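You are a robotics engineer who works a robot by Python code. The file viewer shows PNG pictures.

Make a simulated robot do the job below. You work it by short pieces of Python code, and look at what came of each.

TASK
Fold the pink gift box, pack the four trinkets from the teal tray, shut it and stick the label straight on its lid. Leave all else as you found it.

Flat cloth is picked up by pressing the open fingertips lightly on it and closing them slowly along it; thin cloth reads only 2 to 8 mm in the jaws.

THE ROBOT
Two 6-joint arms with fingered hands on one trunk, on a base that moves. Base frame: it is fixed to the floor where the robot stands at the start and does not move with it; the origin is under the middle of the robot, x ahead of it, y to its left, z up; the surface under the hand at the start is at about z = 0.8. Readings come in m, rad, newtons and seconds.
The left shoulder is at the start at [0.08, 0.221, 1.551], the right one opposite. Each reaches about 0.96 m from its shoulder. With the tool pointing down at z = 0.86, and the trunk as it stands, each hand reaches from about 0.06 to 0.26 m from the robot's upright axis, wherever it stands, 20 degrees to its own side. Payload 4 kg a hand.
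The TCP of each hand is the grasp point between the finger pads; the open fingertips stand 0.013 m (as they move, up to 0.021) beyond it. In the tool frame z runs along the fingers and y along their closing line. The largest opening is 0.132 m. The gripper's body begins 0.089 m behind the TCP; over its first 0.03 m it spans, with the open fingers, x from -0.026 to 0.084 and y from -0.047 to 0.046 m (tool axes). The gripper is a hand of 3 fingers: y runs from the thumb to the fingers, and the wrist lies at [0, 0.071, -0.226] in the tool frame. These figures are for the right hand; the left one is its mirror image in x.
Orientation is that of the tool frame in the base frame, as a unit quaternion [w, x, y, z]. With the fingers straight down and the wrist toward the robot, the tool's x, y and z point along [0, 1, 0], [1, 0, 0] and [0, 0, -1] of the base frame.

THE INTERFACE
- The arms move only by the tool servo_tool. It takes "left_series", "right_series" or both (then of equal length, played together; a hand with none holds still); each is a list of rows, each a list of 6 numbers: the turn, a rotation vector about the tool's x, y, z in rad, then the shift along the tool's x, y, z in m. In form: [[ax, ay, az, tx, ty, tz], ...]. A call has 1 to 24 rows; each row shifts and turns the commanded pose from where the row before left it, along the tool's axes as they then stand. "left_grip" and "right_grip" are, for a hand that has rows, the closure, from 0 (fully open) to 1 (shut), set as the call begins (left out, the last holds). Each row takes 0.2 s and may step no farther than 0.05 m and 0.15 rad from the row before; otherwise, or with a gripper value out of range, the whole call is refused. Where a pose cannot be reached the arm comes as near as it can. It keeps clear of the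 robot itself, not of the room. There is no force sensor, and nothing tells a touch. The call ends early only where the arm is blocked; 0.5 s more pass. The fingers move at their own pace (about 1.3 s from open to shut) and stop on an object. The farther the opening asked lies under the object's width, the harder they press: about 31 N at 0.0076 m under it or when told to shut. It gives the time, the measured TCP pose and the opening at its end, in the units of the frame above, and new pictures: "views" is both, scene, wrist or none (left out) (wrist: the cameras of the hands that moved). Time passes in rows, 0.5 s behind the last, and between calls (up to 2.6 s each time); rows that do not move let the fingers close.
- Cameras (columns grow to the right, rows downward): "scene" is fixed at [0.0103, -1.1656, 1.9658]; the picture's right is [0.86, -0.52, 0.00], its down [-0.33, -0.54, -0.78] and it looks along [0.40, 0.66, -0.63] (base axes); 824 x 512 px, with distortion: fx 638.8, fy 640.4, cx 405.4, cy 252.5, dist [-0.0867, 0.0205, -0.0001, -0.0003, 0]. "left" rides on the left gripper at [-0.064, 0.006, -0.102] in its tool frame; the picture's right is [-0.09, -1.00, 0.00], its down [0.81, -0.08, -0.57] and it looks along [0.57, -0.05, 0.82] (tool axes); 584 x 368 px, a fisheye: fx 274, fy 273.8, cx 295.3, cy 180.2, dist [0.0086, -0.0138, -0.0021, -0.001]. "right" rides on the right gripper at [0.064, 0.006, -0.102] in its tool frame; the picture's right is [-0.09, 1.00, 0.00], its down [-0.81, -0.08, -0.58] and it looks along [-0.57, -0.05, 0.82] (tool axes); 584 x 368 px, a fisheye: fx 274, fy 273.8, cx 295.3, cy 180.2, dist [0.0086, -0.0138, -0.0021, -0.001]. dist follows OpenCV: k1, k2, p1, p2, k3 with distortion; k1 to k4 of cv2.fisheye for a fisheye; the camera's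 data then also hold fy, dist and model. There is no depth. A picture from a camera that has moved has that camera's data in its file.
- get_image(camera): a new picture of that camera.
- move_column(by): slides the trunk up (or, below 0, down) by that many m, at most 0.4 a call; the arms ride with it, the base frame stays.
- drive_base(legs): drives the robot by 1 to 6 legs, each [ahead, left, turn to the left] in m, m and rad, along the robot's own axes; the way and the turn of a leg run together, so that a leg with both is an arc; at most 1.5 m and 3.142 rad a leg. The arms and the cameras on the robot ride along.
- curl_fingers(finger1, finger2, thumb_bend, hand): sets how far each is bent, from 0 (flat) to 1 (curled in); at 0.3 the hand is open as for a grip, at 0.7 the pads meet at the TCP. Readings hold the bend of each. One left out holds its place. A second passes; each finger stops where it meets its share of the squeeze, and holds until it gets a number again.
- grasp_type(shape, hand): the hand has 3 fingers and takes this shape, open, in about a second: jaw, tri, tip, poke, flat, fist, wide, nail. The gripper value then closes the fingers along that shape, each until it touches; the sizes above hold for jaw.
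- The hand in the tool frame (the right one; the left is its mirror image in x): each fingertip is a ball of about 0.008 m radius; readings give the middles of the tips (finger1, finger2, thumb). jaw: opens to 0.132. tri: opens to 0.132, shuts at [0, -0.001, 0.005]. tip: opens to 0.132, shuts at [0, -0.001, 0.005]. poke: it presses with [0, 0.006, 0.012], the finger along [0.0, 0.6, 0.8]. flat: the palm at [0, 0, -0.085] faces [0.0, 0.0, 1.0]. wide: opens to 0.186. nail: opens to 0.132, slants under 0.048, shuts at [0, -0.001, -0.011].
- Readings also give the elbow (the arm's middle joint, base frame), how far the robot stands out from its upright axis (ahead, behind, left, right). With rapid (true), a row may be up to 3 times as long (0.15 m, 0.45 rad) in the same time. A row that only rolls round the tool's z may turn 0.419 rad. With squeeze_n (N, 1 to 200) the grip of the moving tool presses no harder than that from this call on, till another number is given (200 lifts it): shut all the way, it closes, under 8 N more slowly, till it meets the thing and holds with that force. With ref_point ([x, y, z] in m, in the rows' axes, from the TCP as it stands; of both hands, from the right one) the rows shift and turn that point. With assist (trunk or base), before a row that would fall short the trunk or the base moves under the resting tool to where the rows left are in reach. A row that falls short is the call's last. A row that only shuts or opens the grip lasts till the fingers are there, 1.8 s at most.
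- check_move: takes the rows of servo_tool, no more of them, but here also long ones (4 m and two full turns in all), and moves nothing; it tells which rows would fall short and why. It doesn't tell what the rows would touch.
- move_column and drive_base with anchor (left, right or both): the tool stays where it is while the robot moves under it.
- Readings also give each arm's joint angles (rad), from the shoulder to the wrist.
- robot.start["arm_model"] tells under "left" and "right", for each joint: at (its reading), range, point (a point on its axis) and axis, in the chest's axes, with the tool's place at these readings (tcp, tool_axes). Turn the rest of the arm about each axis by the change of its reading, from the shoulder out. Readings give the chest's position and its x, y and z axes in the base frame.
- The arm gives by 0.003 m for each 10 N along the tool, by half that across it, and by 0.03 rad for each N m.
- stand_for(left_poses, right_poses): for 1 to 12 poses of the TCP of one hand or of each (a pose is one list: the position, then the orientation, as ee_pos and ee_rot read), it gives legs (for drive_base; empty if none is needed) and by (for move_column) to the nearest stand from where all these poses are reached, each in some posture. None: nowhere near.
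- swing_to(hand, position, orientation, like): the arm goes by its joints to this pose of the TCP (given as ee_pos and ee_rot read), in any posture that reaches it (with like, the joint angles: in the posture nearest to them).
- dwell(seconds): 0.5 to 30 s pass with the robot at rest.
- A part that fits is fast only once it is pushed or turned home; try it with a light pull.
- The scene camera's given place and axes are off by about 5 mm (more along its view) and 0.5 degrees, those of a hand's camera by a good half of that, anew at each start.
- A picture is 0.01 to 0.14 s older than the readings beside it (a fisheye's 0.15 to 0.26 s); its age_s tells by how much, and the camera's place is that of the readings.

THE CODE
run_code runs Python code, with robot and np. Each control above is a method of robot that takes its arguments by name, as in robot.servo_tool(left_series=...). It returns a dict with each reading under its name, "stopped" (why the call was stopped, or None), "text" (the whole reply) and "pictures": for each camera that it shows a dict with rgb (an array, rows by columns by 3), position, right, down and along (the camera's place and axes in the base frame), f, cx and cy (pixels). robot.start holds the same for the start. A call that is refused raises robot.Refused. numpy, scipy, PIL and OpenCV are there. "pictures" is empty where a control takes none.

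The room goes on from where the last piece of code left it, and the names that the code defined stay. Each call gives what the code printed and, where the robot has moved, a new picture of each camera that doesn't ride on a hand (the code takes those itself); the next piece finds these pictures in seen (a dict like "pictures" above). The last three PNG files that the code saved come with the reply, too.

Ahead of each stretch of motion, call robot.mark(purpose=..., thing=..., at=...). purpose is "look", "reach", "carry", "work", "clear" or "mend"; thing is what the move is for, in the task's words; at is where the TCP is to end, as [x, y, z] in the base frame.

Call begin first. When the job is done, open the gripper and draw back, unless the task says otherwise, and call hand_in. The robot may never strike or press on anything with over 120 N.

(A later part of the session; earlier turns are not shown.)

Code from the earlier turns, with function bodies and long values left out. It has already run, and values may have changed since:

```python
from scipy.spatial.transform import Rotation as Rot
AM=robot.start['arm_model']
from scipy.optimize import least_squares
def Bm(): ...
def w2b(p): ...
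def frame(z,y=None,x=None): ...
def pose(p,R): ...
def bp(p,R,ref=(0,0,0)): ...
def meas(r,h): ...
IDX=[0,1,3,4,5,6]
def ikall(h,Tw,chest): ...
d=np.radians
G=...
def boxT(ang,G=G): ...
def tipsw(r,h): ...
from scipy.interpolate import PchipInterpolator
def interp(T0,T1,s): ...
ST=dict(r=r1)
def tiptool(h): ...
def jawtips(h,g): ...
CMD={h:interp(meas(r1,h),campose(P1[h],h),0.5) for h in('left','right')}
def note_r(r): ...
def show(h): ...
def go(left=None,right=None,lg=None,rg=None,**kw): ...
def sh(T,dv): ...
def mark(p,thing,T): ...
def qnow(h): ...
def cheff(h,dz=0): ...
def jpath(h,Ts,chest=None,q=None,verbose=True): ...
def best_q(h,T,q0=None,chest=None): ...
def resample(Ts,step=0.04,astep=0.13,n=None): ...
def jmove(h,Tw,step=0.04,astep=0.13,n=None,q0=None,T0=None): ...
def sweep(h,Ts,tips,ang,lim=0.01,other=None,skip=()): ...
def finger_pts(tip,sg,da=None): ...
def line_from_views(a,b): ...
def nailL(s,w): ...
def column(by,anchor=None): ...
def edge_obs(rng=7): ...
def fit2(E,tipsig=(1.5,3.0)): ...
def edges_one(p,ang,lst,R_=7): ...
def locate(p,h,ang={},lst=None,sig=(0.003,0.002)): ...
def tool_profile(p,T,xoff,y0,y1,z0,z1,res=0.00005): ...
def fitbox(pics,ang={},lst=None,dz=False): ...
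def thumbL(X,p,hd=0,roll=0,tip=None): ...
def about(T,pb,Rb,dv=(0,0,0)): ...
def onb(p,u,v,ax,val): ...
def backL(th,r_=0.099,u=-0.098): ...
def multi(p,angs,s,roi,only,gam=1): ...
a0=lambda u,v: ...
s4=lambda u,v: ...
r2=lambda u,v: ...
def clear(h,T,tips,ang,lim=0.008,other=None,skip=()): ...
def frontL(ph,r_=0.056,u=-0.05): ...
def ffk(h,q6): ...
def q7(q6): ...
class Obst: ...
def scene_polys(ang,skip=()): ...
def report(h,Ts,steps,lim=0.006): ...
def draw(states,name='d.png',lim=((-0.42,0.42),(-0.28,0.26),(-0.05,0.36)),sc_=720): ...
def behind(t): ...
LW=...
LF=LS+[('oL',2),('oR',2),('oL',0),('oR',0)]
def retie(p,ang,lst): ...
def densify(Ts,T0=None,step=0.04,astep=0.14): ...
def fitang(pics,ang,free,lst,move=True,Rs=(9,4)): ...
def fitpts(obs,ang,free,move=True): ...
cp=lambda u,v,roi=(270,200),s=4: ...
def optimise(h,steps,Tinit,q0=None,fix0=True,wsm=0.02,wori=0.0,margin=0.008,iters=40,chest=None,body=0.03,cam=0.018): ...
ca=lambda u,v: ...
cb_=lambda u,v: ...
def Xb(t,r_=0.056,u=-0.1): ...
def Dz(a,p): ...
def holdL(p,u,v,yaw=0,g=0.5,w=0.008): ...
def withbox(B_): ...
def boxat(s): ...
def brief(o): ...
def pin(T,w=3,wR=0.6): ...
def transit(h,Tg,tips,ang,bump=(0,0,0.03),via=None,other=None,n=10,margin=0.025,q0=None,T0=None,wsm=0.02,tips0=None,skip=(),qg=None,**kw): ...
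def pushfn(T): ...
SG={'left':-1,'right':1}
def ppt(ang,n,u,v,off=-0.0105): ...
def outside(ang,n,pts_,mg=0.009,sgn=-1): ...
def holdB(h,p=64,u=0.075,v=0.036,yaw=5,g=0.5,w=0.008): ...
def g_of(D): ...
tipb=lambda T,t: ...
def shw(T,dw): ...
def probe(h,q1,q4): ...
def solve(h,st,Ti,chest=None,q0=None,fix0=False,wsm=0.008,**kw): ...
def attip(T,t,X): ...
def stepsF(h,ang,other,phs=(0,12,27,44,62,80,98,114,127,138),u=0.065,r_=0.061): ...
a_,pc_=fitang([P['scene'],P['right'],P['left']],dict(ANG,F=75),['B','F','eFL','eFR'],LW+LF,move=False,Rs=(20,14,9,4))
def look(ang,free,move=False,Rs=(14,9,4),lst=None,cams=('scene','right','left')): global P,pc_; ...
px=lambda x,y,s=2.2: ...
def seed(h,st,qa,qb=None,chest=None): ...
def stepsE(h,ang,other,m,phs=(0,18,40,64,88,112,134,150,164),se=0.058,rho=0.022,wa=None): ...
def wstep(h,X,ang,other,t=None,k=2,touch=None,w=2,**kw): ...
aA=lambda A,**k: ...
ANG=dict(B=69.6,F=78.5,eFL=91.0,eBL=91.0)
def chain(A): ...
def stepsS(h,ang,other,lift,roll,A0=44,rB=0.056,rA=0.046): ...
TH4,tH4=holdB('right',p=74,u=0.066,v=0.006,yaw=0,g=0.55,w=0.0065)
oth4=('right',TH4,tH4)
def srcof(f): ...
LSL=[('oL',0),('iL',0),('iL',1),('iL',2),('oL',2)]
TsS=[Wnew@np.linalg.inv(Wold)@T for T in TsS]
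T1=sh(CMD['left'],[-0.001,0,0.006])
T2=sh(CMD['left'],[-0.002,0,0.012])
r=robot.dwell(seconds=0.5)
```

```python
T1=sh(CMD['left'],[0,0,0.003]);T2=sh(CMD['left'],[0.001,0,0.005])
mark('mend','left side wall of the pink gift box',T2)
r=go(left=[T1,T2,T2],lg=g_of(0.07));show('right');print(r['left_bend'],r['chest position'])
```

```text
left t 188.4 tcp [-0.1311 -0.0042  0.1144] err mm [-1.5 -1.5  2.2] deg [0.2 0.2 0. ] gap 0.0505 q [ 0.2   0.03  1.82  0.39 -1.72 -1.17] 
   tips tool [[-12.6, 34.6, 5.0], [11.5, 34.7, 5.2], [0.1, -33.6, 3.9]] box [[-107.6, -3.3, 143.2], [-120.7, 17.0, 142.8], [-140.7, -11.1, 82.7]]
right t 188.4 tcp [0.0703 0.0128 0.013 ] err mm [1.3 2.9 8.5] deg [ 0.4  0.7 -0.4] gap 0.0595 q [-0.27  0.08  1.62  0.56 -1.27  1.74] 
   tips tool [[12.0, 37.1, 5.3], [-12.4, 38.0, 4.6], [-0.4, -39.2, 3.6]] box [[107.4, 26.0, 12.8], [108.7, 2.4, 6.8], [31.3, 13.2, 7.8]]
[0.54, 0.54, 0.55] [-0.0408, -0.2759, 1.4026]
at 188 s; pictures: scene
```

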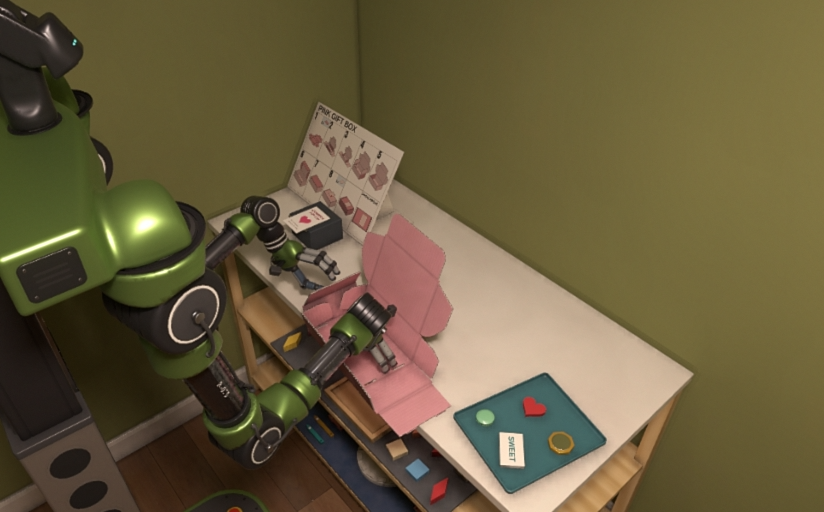

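```python
a_=look(dict(ANG,oL=77,sL=40),['oL','sL','B','F'],move=True,lst=LW+LF+LSL)
show('left')
def stepsR(h,ang,other,seq,rA=0.046):
    s=SG[h];k=h[0].upper();st=[];o,sn,i_='o'+k,'s'+k,'i'+k
    for A,D,sig,Xt in seq:
        t=jawtips(h,g_of(D));a=dict(ang);a[o]=sig;a[sn],a[i_]=chain(A)
        XB=np.array([s*Xt[0],Xt[1],Xt[2]]);Tn=boxT(a)[1][i_]
        def fn(T,Tn=Tn,t=t,s=s,A=A):
            loc=(t[:2]@T[:3,:3].T+T[:3,3]-Tn[:3,3])@Tn[:3,:3]
            return np.r_[(loc[:,2].max()+0.0105)*2,(loc[0,2]-loc[1,2])*(0.1+(A>130)*0.6),(loc[:,0].mean()*s-G['s2']-rA)*0.1,np.maximum(0,np.abs(loc[:,1])-0.035),np.maximum(0,loc[:,0]*s-G['s2']-0.06)]
        st.append(dict(tips=t,ang=a,other=other,D=D,A=A,goals=[(t[2],XB,np.array([2,0.2,1.0]))],fn=fn,touch={('th_tip',o):-0.001,('th_2',o):-0.001,('th_1',o):0.002,('th',i_):0.002,('f1_tip',i_):-0.001,('f2_tip',i_):-0.001,('f1_2',i_):-0.001,('f2_2',i_):-0.001,('f',o):0,('f1_tip','e'):0,('f2_tip','e'):0,('f1_2','e'):0,('f2_2','e'):0,('th_tip','e'):0,('th_2','e'):0}))
    return st
oth4=(oth4[0],meas(ST['r'],'right'),oth4[2]) if isinstance(oth4,tuple) else oth4
print(type(oth4))
seqR=[(48,0.07,84,(0.143,-0.011,0.082)),(66,0.07,89,(0.142,-0.010,0.072)),(85,0.07,89,(0.138,-0.008,0.060)),(100,0.07,89,(0.133,-0.006,0.051)),(115,0.07,88,(0.1315,-0.004,0.046)),(135,0.052,88,(0.1305,-0.002,0.046)),(158,0.04,89,(0.1295,-0.002,0.044)),(180,0.027,90,(0.1285,-0.002,0.043))]
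stR=stepsR('left',ANG,oth4,seqR)
TsR,QR=solve('left',stR,TsS[8:],q0=qnow('left'),fix0=True)
def plist(Ts,st,Q,key='oL'):
    for i,(T,s_) in enumerate(zip(Ts,st)):
        tb=w2b(s_['tips']@T[:3,:3].T+T[:3,3]);Rb=Bm().T@T[:3,:3]
        print(i,s_.get('A'),s_.get('D'),'th',(tb[2]*1000).round(0),'f',(tb[0]*1000).round(0),(tb[1]*1000).round(0),'z',Rb[:,2].round(2),'y',Rb[:,1].round(2),'q',np.round(Q[i],2))
plist(TsR,stR,QR)
```

```text
box [ 0.4885 -0.1866  0.8059] 3.9 {'B': 69.5, 'F': 80.3, 'eFL': 91.0, 'eBL': 91.0, 'oL': 79.1, 'sL': 39.1, 'iL': 4.0} [222, 42, 98]
left t 188.4 tcp [-0.1311 -0.0044  0.1144] err mm [-1.5 -1.5  2.2] deg [0.2 0.2 0. ] gap 0.0505 q [ 0.2   0.03  1.82  0.39 -1.72 -1.17] 
   tips tool [[-12.6, 34.6, 5.0], [11.5, 34.7, 5.2], [0.1, -33.6, 3.9]] box [[-107.6, -3.4, 143.2], [-120.7, 16.8, 142.8], [-140.7, -11.2, 82.7]]
<class 'tuple'>
cost 0.00001 goal err 0.0007 q end [-0.35  0.21  1.58 -0.73 -1.83 -1.42] margin 0.18 max turn 0.30
    iL:f1_tip=2@0 oL:th_tip=2@7 eFL:f1_tip=4@7 eBL:f2_tip=5@7
0 48 0.07 th [-143.  -10.   82.] f [-91. -11. 130.] [-99.  12. 133.] z [ 0.66  0.31 -0.68] y [0.68 0.15 0.72] q [ 0.06  0.09  1.86  0.09 -1.81 -1.34]
1 66 0.07 th [-142.  -10.   72.] f [-80. -18. 106.] [-84.   5. 109.] z [ 0.51  0.2  -0.84] y [0.85 0.05 0.53] q [-0.07  0.13  1.83 -0.16 -1.83 -1.46]
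2 85 0.07 th [-138.   -8.   60.] f [-75. -17.  91.] [-77.   7.  94.] z [ 0.46  0.15 -0.87] y [0.88 0.04 0.47] q [-0.11  0.15  1.77 -0.22 -1.83 -1.47]
3 100 0.07 th [-133.   -6.   51.] f [-68. -14.  78.] [-70.  10.  81.] z [ 0.41  0.14 -0.9 ] y [0.91 0.05 0.42] q [-0.16  0.17  1.73 -0.29 -1.83 -1.44]
4 115 0.07 th [-132.   -4.   46.] f [-64. -13.  65.] [-66.  11.  68.] z [ 0.3   0.14 -0.94] y [0.95 0.04 0.31] q [-0.23  0.17  1.69 -0.42 -1.82 -1.42]
5 135 0.052 th [-130.   -2.   46.] f [-79. -10.  56.] [-81.  14.  59.] z [ 0.22  0.15 -0.96] y [0.97 0.07 0.24] q [-0.26  0.18  1.66 -0.49 -1.83 -1.38]
6 158 0.04 th [-129.   -2.   44.] f [-89. -12.  46.] [-90.  12.  49.] z [ 0.11  0.13 -0.99] y [0.99 0.04 0.12] q [-0.31  0.2   1.62 -0.61 -1.83 -1.4 ]
7 180 0.027 th [-128.   -2.   43.] f [-101.  -14.   40.] [-101.   10.   43.] z [-0.    0.11 -0.99] y [ 1.  0. -0.] q [-0.35  0.21  1.58 -0.73 -1.83 -1.42]
at 189 s; pictures: o.png, l.png
```

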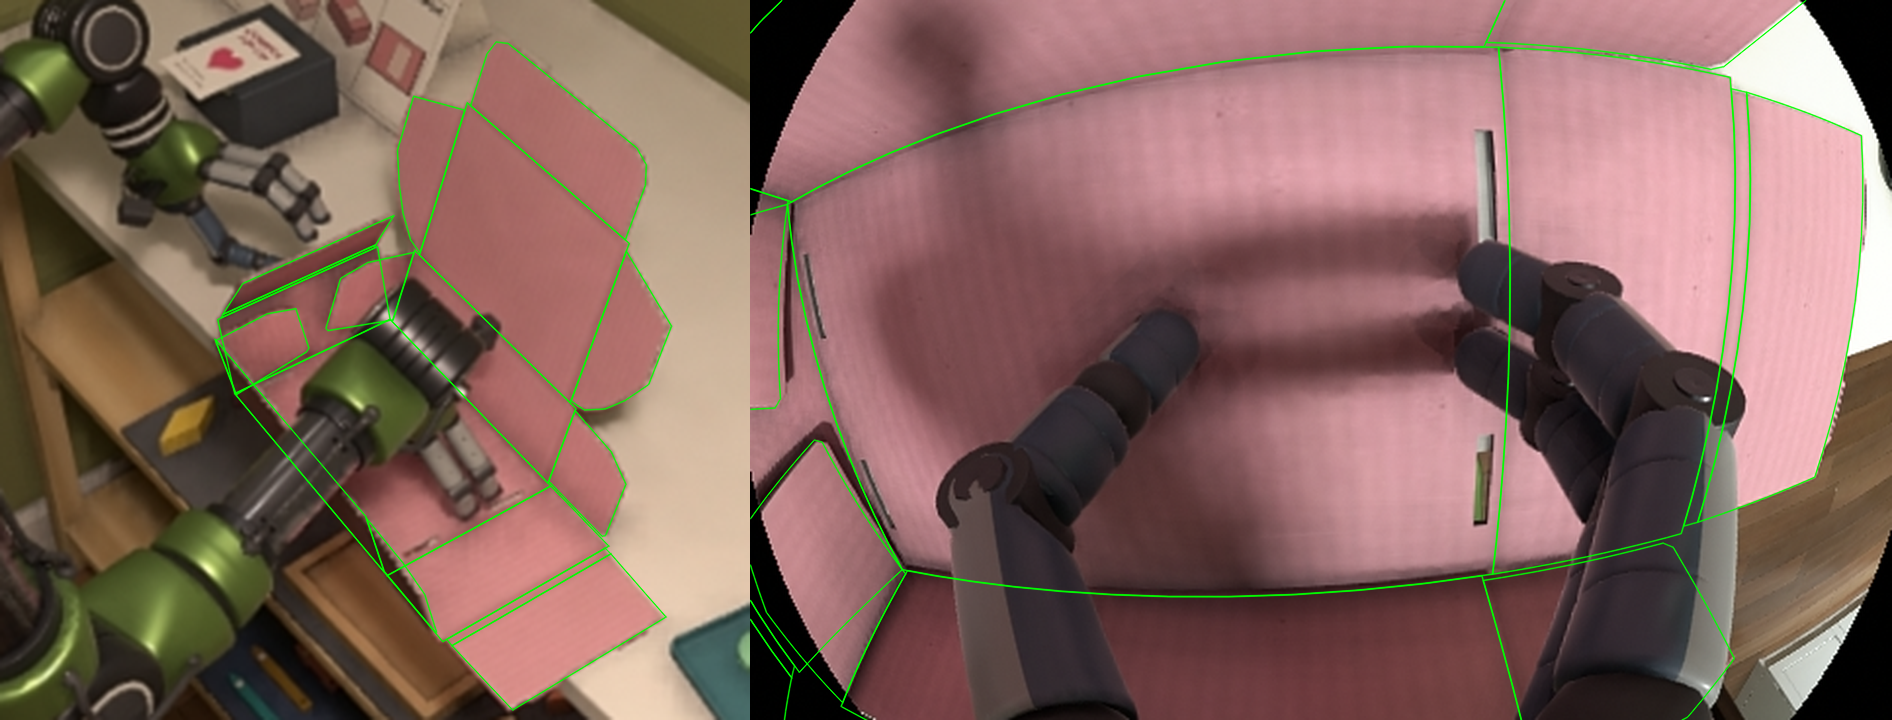

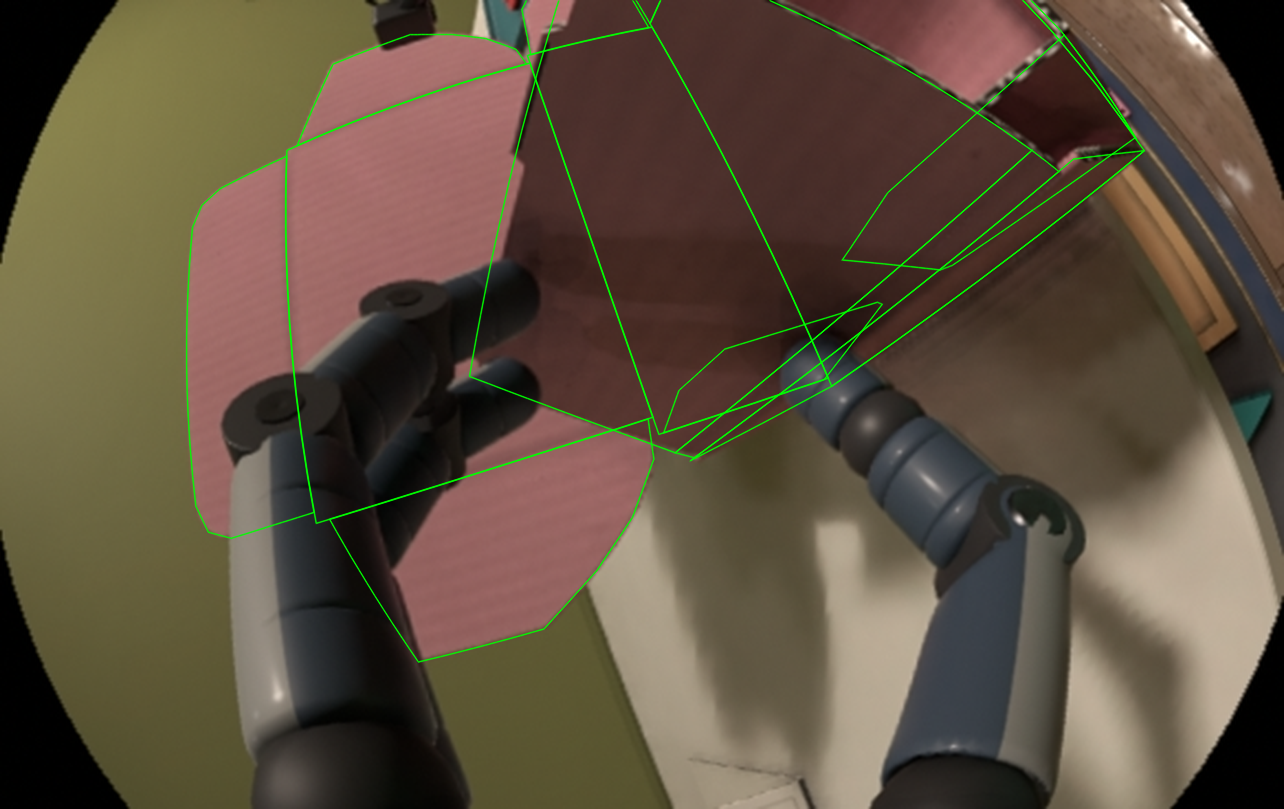

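```python
La=densify(TsR[0:3],T0=CMD['left'],step=0.012,astep=0.13);print(len(La))
mark('work','left inner wall of the pink gift box',TsR[2])
r=go(left=La);show('right')
a_=look(dict(ANG,oL=89,sL=81,B=72),['oL','sL','B','F'],move=True,lst=LW+LF+LSL)
```

```text
9
left t 191.0 tcp [-0.1139 -0.0076  0.0941] err mm [-5.3 -0.2 13.6] deg [0.8 1.6 0.5] gap 0.0525 q [-0.12  0.16  1.8  -0.26 -1.85 -1.47] 
   tips tool [[-11.9, 40.9, 6.5], [12.4, 32.1, 4.6], [0.2, -29.3, 1.1]] box [[-73.2, -16.3, 105.2], [-84.7, 6.9, 106.1], [-139.6, -8.5, 80.0]]
right t 191.0 tcp [0.0703 0.0125 0.0131] err mm [1.3 2.7 8.6] deg [ 0.6  0.8 -0.1] gap 0.0594 q [-0.27  0.08  1.62  0.56 -1.27  1.74] 
   tips tool [[12.0, 37.1, 5.3], [-12.4, 38.0, 4.6], [-0.4, -39.2, 3.6]] box [[107.3, 25.9, 12.9], [108.7, 2.3, 6.8], [31.3, 12.7, 7.9]]
box [ 0.4875 -0.1876  0.8059] 4.13 {'B': 69.7, 'F': 83.5, 'eFL': 91.0, 'eBL': 91.0, 'oL': 84.8, 'sL': 69.0, 'iL': 4.0} [218, 47, 67]
at 191 s; pictures: scene, o.png, l.png
```

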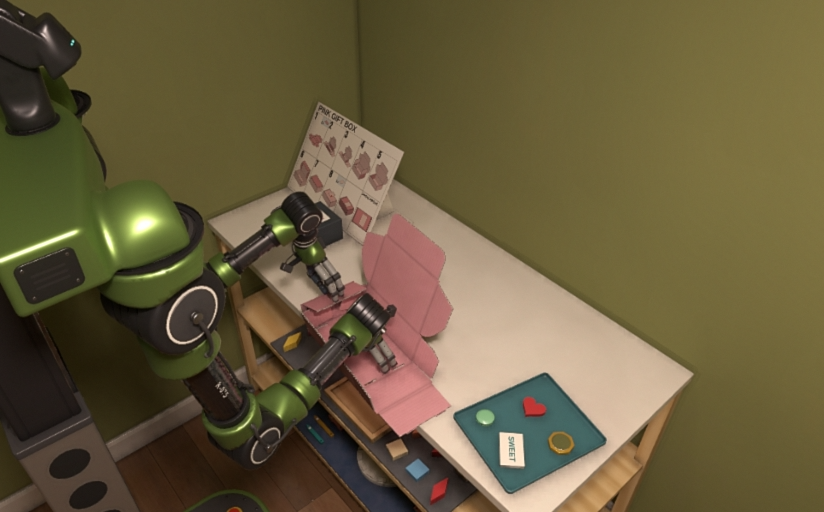

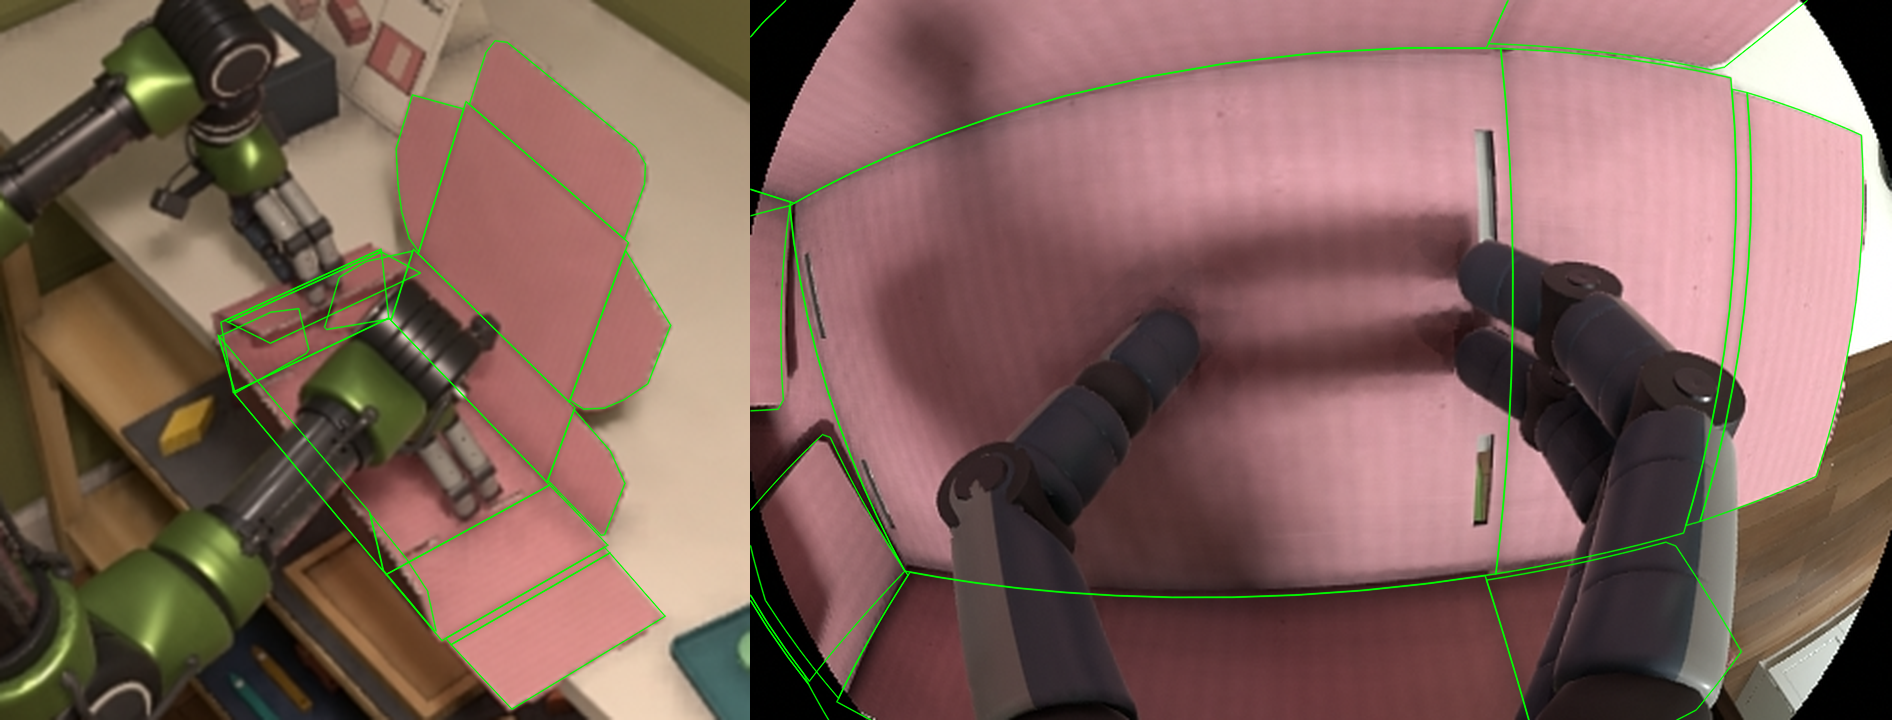

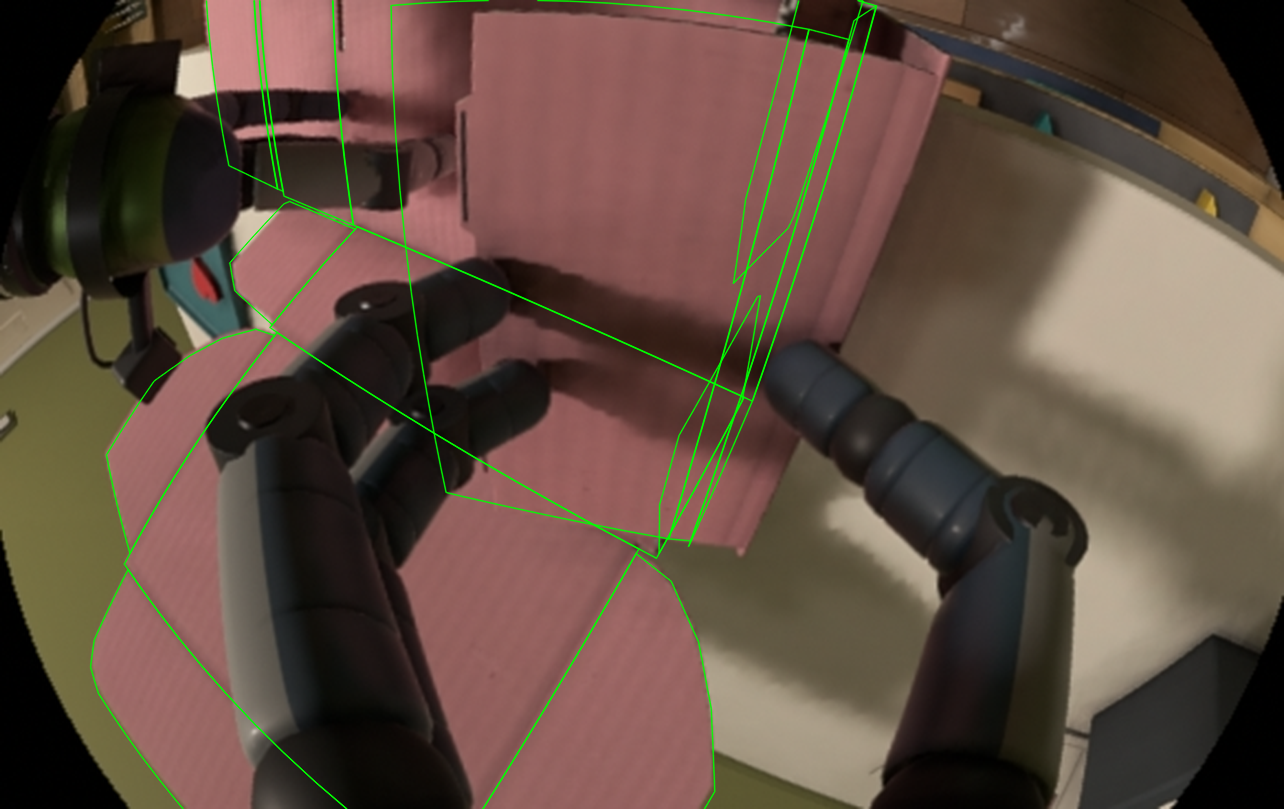

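```python
pl=pc_['left'];b=G['b']
obs=[(pl,'iL',(-G['ie'],-b+.007),px(475,14)),(pl,'sL',(-G['s1'],-b+.0035),px(932,72)),(pl,'oL',(-G['s1'],-b),px(945,62)),(pl,'oL',(-G['s1'],b),px(742,551))]
a_=fitpts(obs,dict(ANG,oL=78,sL=80,iL=4),['oL','sL'],move=False)
a_=look(dict(a_,F=82),['oL','sL','B','F'],move=False,lst=LW+LF+LSL,Rs=(5,3))
Tn=boxT(a_)[1]['iL'];tb=w2b(tipsw(ST['r'],'left'));print(((tb-Tn[:3,3])@Tn[:3,:3]).round(4), G['s1'],G['ie'])
Tn=boxT(a_)[1]['oL'];print(((tb-Tn[:3,3])@Tn[:3,:3]).round(4))
```

```text
box [ 0.4875 -0.1876  0.8059] 4.13 {'B': 70.0, 'F': 79.8, 'eFL': 91.0, 'eBL': 91.0, 'oL': 72.5, 'sL': 83.1, 'iL': 4.0} res [4.4 4.  4.7 5.2]
box [ 0.4875 -0.1876  0.8059] 4.13 {'B': 69.7, 'F': 81.3, 'eFL': 91.0, 'eBL': 91.0, 'oL': 70.5, 'sL': 80.0, 'iL': 4.0} [209, 36, 88]
[[-0.2705 -0.015  -0.0006]
 [-0.2605  0.0083 -0.0063]
 [-0.1997 -0.0069 -0.0063]] 0.1935 0.2722294093168709
[[-0.2026 -0.015   0.0764]
 [-0.2073  0.0083  0.0659]
 [-0.2009 -0.0069  0.0055]]
at 191 s; pictures: o.png, l.png
```

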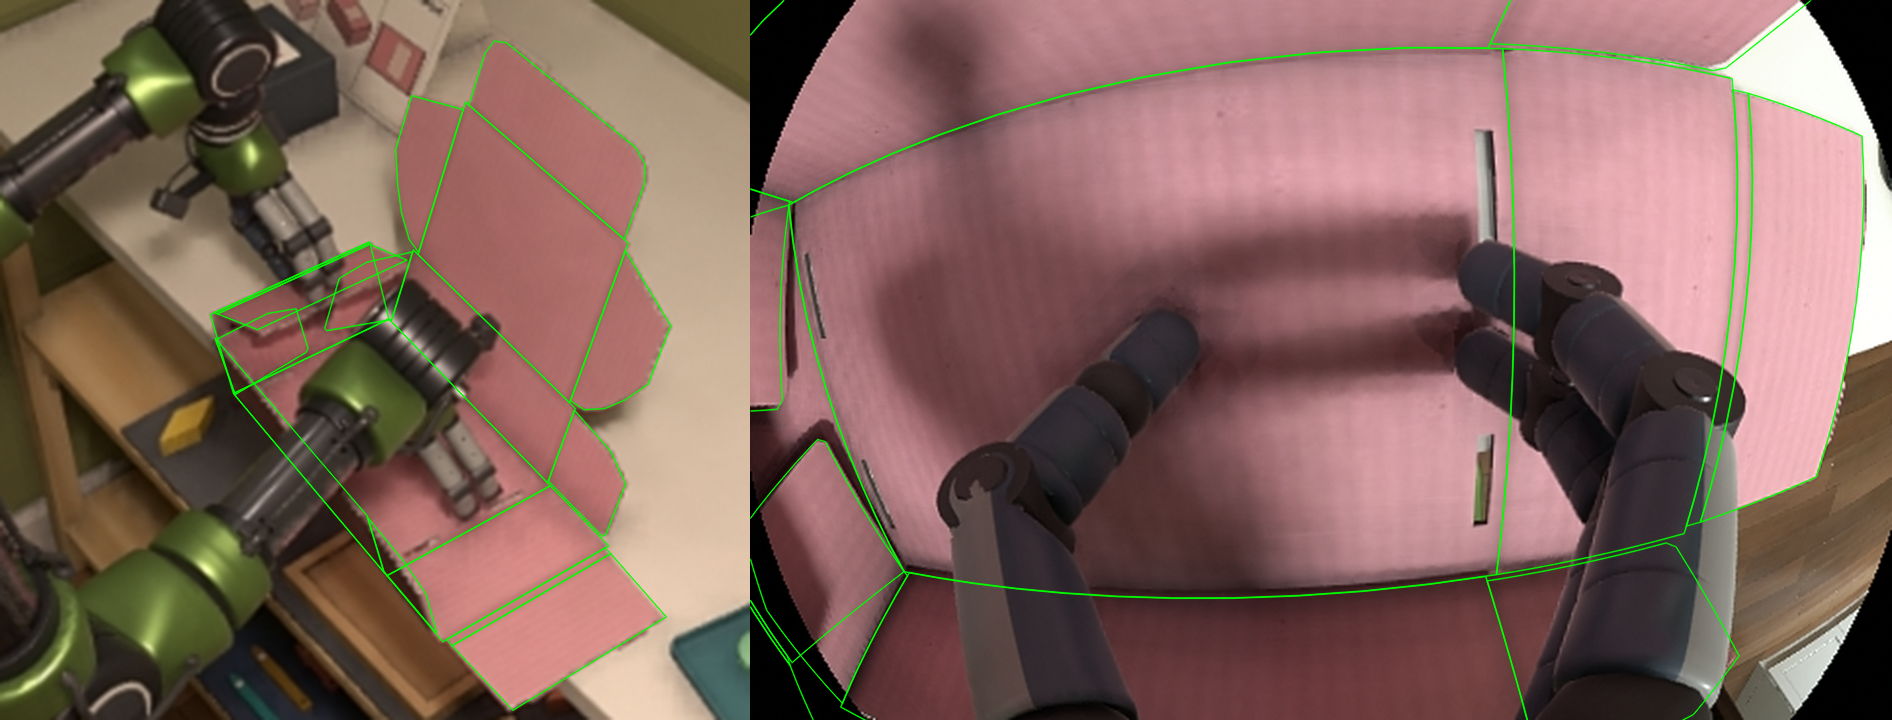

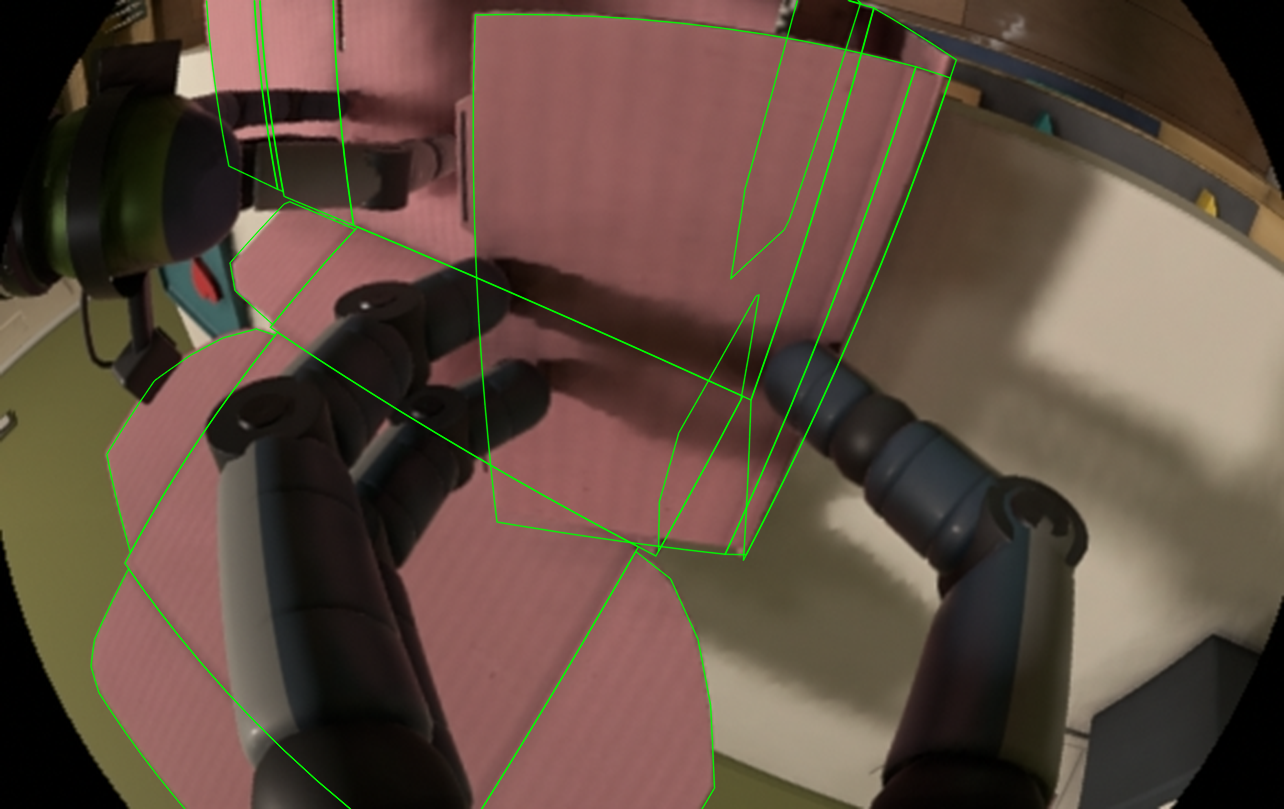

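```python
M=meas(ST['r'],'left')
T3=sh(M,[-0.003,0,0.011]);T3[:3,:3]=CMD['left'][:3,:3]
La=densify([T3],T0=CMD['left'],step=0.007);print(len(La))
mark('mend','left inner wall of the pink gift box',T3)
r=go(left=La,lg=g_of(0.064));show('right')
a_=look(dict(ANG,oL=72,sL=74,F=81),['oL','sL','B','F'],move=False,lst=LW+LF+LSL)
Tn=boxT(a_)[1]['iL'];tb=w2b(tipsw(ST['r'],'left'));print(((tb-Tn[:3,3])@Tn[:3,:3]).round(4))
```

```text
4
left t 193.5 tcp [-0.1184 -0.008   0.1058] err mm [-0.6 -1.9  0.7] deg [ 0.3 -0.   0.3] gap 0.0471 q [-0.09  0.16  1.82 -0.22 -1.89 -1.5 ] 
   tips tool [[-11.8, 32.2, 5.7], [12.4, 32.1, 4.6], [-0.1, -33.4, 3.7]] box [[-86.2, -17.4, 114.7], [-89.5, 6.3, 118.5], [-146.1, -8.9, 86.7]]
right t 193.5 tcp [0.0694 0.0134 0.0132] err mm [1.2 2.8 8.7] deg [ 0.5  0.8 -0.4] gap 0.0593 q [-0.27  0.08  1.62  0.56 -1.27  1.74] 
   tips tool [[12.0, 37.1, 5.3], [-12.4, 38.0, 4.6], [-0.4, -39.2, 3.6]] box [[106.5, 26.5, 12.9], [107.7, 2.9, 6.9], [30.4, 13.9, 8.0]]
box [ 0.4875 -0.1876  0.8059] 4.13 {'B': 69.9, 'F': 81.6, 'eFL': 91.0, 'eBL': 91.0, 'oL': 67.4, 'sL': 77.3, 'iL': 4.0} [201, 37, 104]
[[-0.2689 -0.0174 -0.0063]
 [-0.2681  0.0063 -0.0113]
 [-0.2032 -0.0089 -0.0135]]
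at 193 s; pictures: scene, o.png, l.png
```

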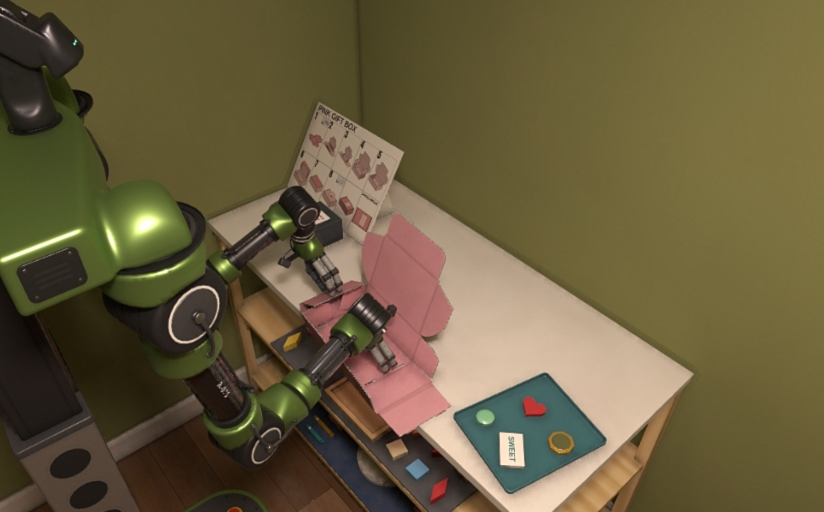

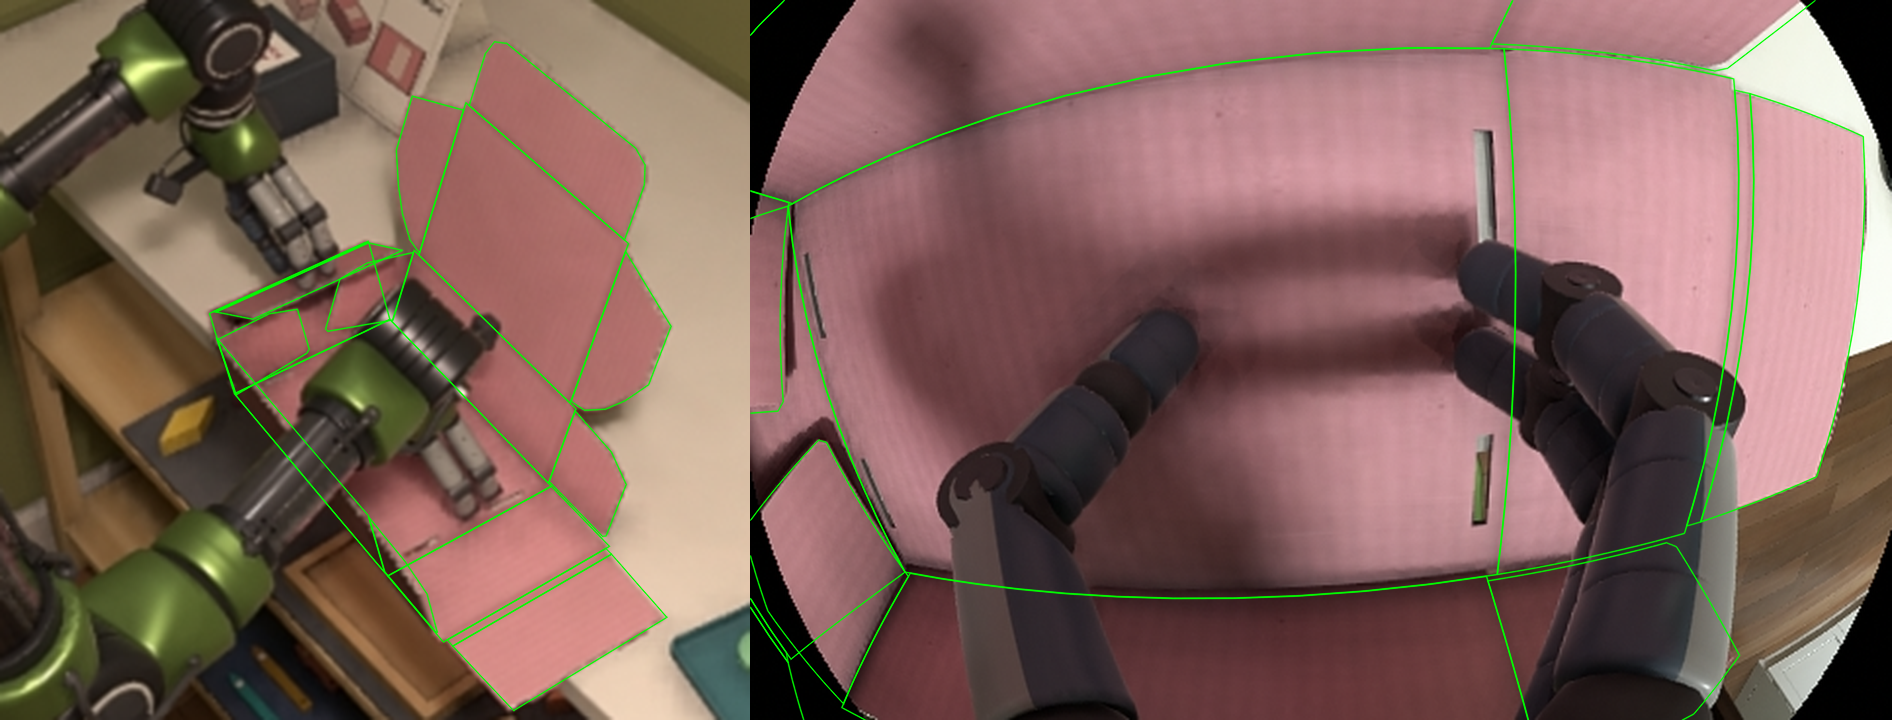

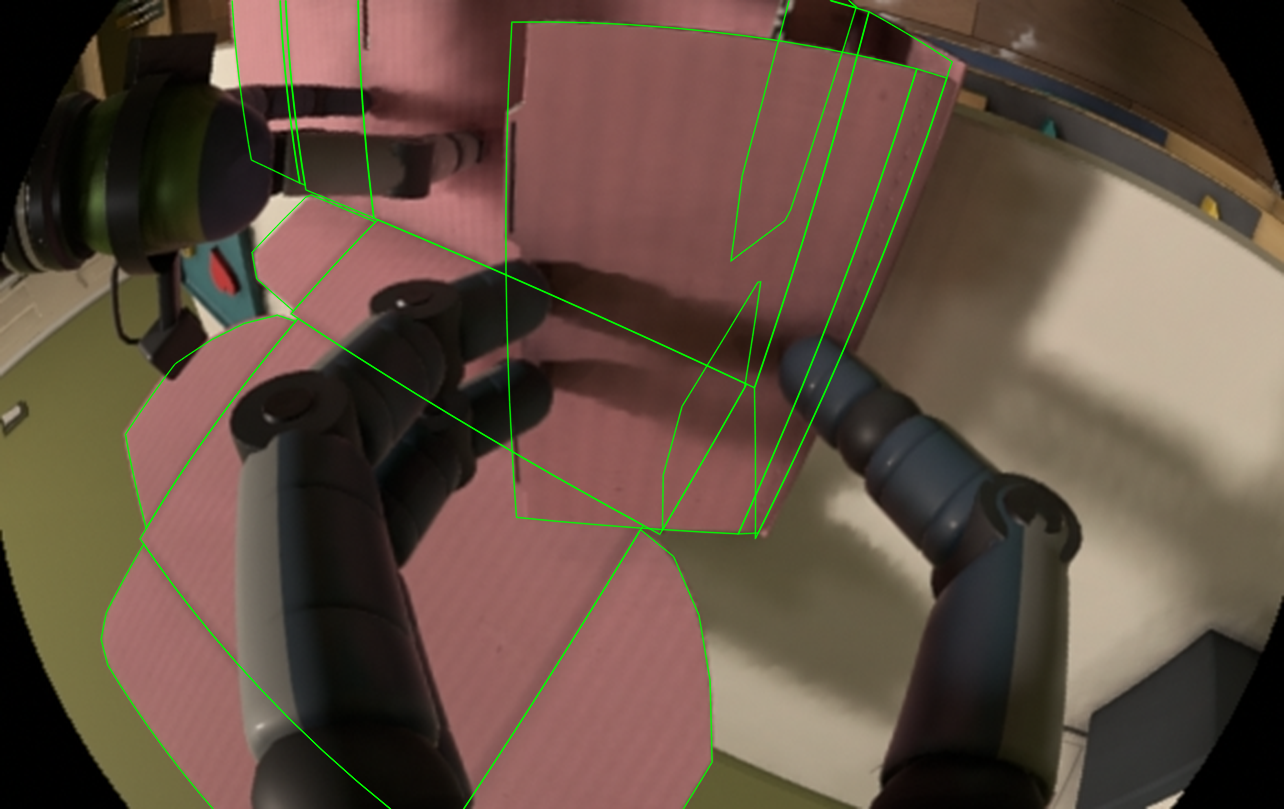

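```python
ANG.update(oL=66,sL=79,iL=4,F=81,B=69.9)
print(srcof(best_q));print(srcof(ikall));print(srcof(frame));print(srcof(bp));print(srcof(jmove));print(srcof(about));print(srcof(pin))
def lidpinch(ang,sy,pitch,rho=0.108,u=0.093,yaw=0):
    Tn=boxT(ang)[1]['lid'];X=(Tn@np.r_[u,G['b']+rho,-0.0012,1])[:3]
    nrm=-Tn[:3,2]*sy;upv=Tn[:3,1]   # nrm: toward the back for sy=+1
    z=-np.cos(d(pitch))*np.array([1.,0,0])-np.sin(d(pitch))*upv
    return bp(X,frame(z,y=nrm),np.array([0,0,0.005]))
ch=cheff('right')
for sy in(1,-1):
    for p_ in(0,15,30,45):
        for B in(70,88):
            T=lidpinch(dict(ANG,B=B),sy,p_)
            print(sy,p_,B,[ (np.round(s[0],2).tolist() if isinstance(s,tuple) else np.round(s,2).tolist()) for s in ikall('right',T,ch)][:3])
```

```text
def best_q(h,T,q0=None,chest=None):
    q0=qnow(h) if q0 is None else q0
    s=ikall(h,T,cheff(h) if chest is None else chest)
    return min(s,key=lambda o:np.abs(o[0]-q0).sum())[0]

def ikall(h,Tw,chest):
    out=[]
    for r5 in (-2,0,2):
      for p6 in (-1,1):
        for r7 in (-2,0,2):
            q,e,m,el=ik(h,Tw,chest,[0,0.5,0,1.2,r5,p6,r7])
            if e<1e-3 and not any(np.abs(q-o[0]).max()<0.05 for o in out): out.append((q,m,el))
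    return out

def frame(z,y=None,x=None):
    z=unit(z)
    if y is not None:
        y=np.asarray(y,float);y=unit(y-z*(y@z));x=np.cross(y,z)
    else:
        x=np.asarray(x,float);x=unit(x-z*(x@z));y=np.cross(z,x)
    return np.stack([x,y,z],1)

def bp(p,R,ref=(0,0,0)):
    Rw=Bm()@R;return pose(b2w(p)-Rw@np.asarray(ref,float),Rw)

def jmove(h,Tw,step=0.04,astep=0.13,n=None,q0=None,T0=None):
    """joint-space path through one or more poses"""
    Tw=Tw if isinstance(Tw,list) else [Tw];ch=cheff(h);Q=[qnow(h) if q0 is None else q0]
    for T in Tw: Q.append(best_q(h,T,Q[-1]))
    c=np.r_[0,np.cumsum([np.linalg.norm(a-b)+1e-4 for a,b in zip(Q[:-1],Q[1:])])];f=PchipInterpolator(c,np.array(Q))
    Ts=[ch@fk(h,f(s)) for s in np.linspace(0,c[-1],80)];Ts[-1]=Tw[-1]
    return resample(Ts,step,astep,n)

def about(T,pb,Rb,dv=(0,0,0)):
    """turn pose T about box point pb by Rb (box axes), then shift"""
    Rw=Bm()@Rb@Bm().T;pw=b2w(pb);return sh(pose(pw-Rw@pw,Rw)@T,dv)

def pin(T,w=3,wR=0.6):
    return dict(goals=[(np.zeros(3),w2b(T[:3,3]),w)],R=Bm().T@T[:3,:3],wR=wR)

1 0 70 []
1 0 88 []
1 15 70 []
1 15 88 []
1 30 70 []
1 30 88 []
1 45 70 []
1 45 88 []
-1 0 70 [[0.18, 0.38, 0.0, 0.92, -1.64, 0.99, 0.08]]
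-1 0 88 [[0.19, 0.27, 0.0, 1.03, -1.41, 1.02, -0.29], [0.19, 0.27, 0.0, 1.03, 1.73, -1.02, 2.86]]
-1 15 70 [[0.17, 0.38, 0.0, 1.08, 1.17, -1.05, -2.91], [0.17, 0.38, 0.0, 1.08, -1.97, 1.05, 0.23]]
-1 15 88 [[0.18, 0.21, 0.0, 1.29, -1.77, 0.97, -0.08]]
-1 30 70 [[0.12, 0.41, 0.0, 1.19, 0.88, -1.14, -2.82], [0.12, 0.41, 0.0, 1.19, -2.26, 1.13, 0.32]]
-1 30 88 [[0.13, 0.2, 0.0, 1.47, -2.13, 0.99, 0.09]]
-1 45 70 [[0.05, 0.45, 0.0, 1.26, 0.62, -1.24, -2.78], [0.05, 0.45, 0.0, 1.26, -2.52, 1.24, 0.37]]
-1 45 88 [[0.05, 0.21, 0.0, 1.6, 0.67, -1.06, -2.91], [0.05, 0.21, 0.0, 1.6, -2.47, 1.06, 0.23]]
at 193 s; pictures: none, as the robot has not moved
```

```python
print(np.array(AM['right']['range']))
tp=jawtips('right',1.0)
def q_for(T,h='right',q0=(0.1,0.3,0,1.3,0.7,-1.1,-2.8)):
    rg=np.array(AM[h]['range'])[IDX];ch=cheff(h);Tl=np.linalg.inv(ch)@T
    def f(q):
        M=ffk(h,q)[0];return np.r_[(M[:3,3]-Tl[:3,3])*5,Rot.from_matrix(M[:3,:3]@Tl[:3,:3].T).as_rotvec()]
    so=least_squares(f,np.array(q0)[IDX] if len(q0)==7 else np.array(q0));return so.x,np.abs(so.fun).max()
for rho,p_,u_ in[(0.108,10,0.093),(0.108,25,0.095),(0.15,20,0.10),(0.195,45,0.093),(0.195,60,0.093),(0.205,60,0.093),(0.205,70,0.093),(0.05,35,0.108),(0.055,45,0.105),(0.06,55,0.105)]:
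    o=[]
    for B in(70,88):
        a=dict(ANG,B=B);T=lidpinch(a,-1,p_,rho,u_);q,e=q_for(T);o.append((q.round(2).tolist(),round(e,3)))
    print(rho,p_,o,brief(clear('right',T,jawtips('right',0.8),a,0.006)))
```

```text
[[-1.8675  1.8675]
 [-1.1519  2.1642]
 [ 0.      0.    ]
 [ 0.0349  2.5656]
 [-2.8623  2.8623]
 [-2.0071  2.0071]
 [-3.002   3.002 ]]
0.108 10 [([0.17, 0.38, 1.03, 1.27, -1.02, -2.96], np.float64(0.0)), ([0.19, 0.23, 1.21, 1.49, -0.98, -3.29], np.float64(0.0))] clear
0.108 25 [([0.14, 0.4, 1.16, 0.97, -1.11, -2.85], np.float64(0.0)), ([0.15, 0.2, 1.42, 1.13, -0.98, -3.11], np.float64(0.0))] wR:knob=-10@None
0.15 20 [([0.17, 0.42, 1.19, 1.03, -1.13, -2.79], np.float64(0.0)), ([0.18, 0.2, 1.48, 1.18, -1.03, -3.03], np.float64(0.0))] clear
0.195 45 [([0.06, 0.57, 1.31, 0.59, -1.38, -2.68], np.float64(0.0)), ([0.05, 0.27, 1.78, 0.61, -1.25, -2.76], np.float64(0.0))] clear
0.195 60 [([-0.03, 0.64, 1.3, 0.37, -1.48, -2.73], np.float64(0.0)), ([-0.05, 0.32, 1.82, 0.33, -1.37, -2.75], np.float64(0.0))] clear
0.205 60 [([-0.02, 0.65, 1.3, 0.37, -1.49, -2.72], np.float64(0.0)), ([-0.05, 0.33, 1.84, 0.33, -1.4, -2.74], np.float64(0.0))] clear
0.205 70 [([-0.08, 0.7, 1.27, 0.22, -1.54, -2.77], np.float64(0.0)), ([-0.13, 0.37, 1.84, 0.15, -1.47, -2.77], np.float64(0.0))] clear
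0.05 35 [([0.13, 0.38, 1.12, 0.84, -1.09, -2.93], np.float64(0.0)), ([0.14, 0.2, 1.34, 1.0, -0.93, -3.19], np.float64(0.0))] wR:knob=-13@None
0.055 45 [([0.07, 0.4, 1.19, 0.65, -1.15, -2.87], np.float64(0.0)), ([0.07, 0.2, 1.46, 0.75, -0.96, -3.05], np.float64(0.0))] wR:knob=-15@None
0.06 55 [([0.02, 0.43, 1.23, 0.48, -1.22, -2.84], np.float64(0.0)), ([0.01, 0.2, 1.54, 0.51, -1.01, -2.95], np.float64(0.0))] wR:palm=-29@None
at 193 s; pictures: none, as the robot has not moved
```

```python
def qpath(h,Qs,T0=None,T1=None,step=0.045,astep=0.145,wq=None):
    """smooth joint-space path through 6-joint waypoints, tied to T0 and T1 at its ends"""
    Qs=np.array(Qs);ch=cheff(h);wq=np.array([3,3,2.5,1,1.2,0.8]) if wq is None else wq
    c=np.r_[0,np.cumsum([np.linalg.norm((a-b)*wq)+1e-4 for a,b in zip(Qs[:-1],Qs[1:])])];f=PchipInterpolator(c,Qs)
    Tf=[ch@ffk(h,f(s))[0] for s in np.linspace(0,c[-1],240)]
    T0=CMD[h] if T0 is None else T0;E0=np.linalg.inv(Tf[0])@T0;E1=np.eye(4) if T1 is None else np.linalg.inv(Tf[-1])@T1
    Tf=[T@interp(E0,np.eye(4),min(1,i/30))@interp(np.eye(4),E1,max(0,1-(len(Tf)-1-i)/30)) for i,T in enumerate(Tf)]
    return resample(Tf,step,astep)
def back(T,dz): return T@pose([0,0,-dz],np.eye(3))
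aB=dict(ANG)
TPin=lidpinch(aB,-1,50,0.198,0.090);TPre=back(TPin,0.065)
qP,_=q_for(TPin);qPre,_=q_for(TPre);print(qP.round(2),qPre.round(2),w2b(TPre[:3,3]))
q0=qnow('right')[IDX]
Tup=back(meas(ST['r'],'right'),0.06);Tup=sh(Tup,[0.01,0.01,0]);qU,_=q_for(Tup,q0=q0);print(qU.round(2),w2b(Tup[:3,3]))
def qat(X,q5,q6,q7_,qi,h='right',tip=np.zeros(3)):
    ch=cheff(h)
    so=least_squares(lambda x:w2b(((ch@ffk(h,np.r_[x,q5,q6,q7_])[0])@np.r_[tip,1])[:3])-X,qi[:3]);return np.r_[so.x,q5,q6,q7_]
qa=qat([0.12,0.0,0.135],0.55,-1.35,1.0,qU);qb=qat([0.17,0.02,0.19],0.55,-1.4,-0.5,qU);qc=qat([0.18,0.08,0.24],0.55,-1.42,-1.9,qU)
print(qa.round(2),qb.round(2),qc.round(2))
Rt=qpath('right',[q0,qU,qa,qb,qc,qPre,qP],T1=TPin)
tL=tiptool('left').copy();tL[2,1]=-0.064
othL=('left',CMD['left'],tL)
print(len(Rt),brief(sweep('right',Rt[2:],tH4,aB,0.03,othL)))
print(np.array([w2b(T[:3,3]) for T in Rt]).round(3)[::2].T)
draw([(aB,[('right',Rt[i],tH4),othL]) for i in(8,22,len(Rt)-1)],lim=((-0.32,0.42),(-0.28,0.26),(-0.05,0.45)),sc_=600)
```

```text
[ 0.02  0.6   1.3   0.52 -1.41 -2.69] [ 0.1   0.68  1.3   0.54 -1.51 -2.71] [0.135  0.1649 0.2359]
[-0.25  0.08  1.82  0.56 -1.43  1.83] [0.0771 0.0069 0.0708]
[-0.17 -0.2   2.14  0.55 -1.35  1.  ] [ 0.17 -0.23  2.14  0.55 -1.4  -0.5 ] [ 0.27  0.17  1.92  0.55 -1.42 -1.9 ]
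34 tuck:knob=25@31 lid:f1_tip=28@31 wR:f1_tip=29@31
[[ 0.074  0.092  0.11   0.119  0.13   0.149  0.165  0.172  0.166  0.16   0.16   0.165  0.175  0.185  0.189  0.178  0.12 ]
 [ 0.004  0.01  -0.    -0.002  0.013  0.025  0.029  0.025  0.017  0.019  0.03   0.047  0.068  0.095  0.128  0.158  0.16 ]
 [ 0.048  0.104  0.119  0.133  0.148  0.164  0.178  0.187  0.193  0.203  0.214  0.225  0.236  0.241  0.236  0.235  0.223]]
at 193 s; pictures: d.png
```

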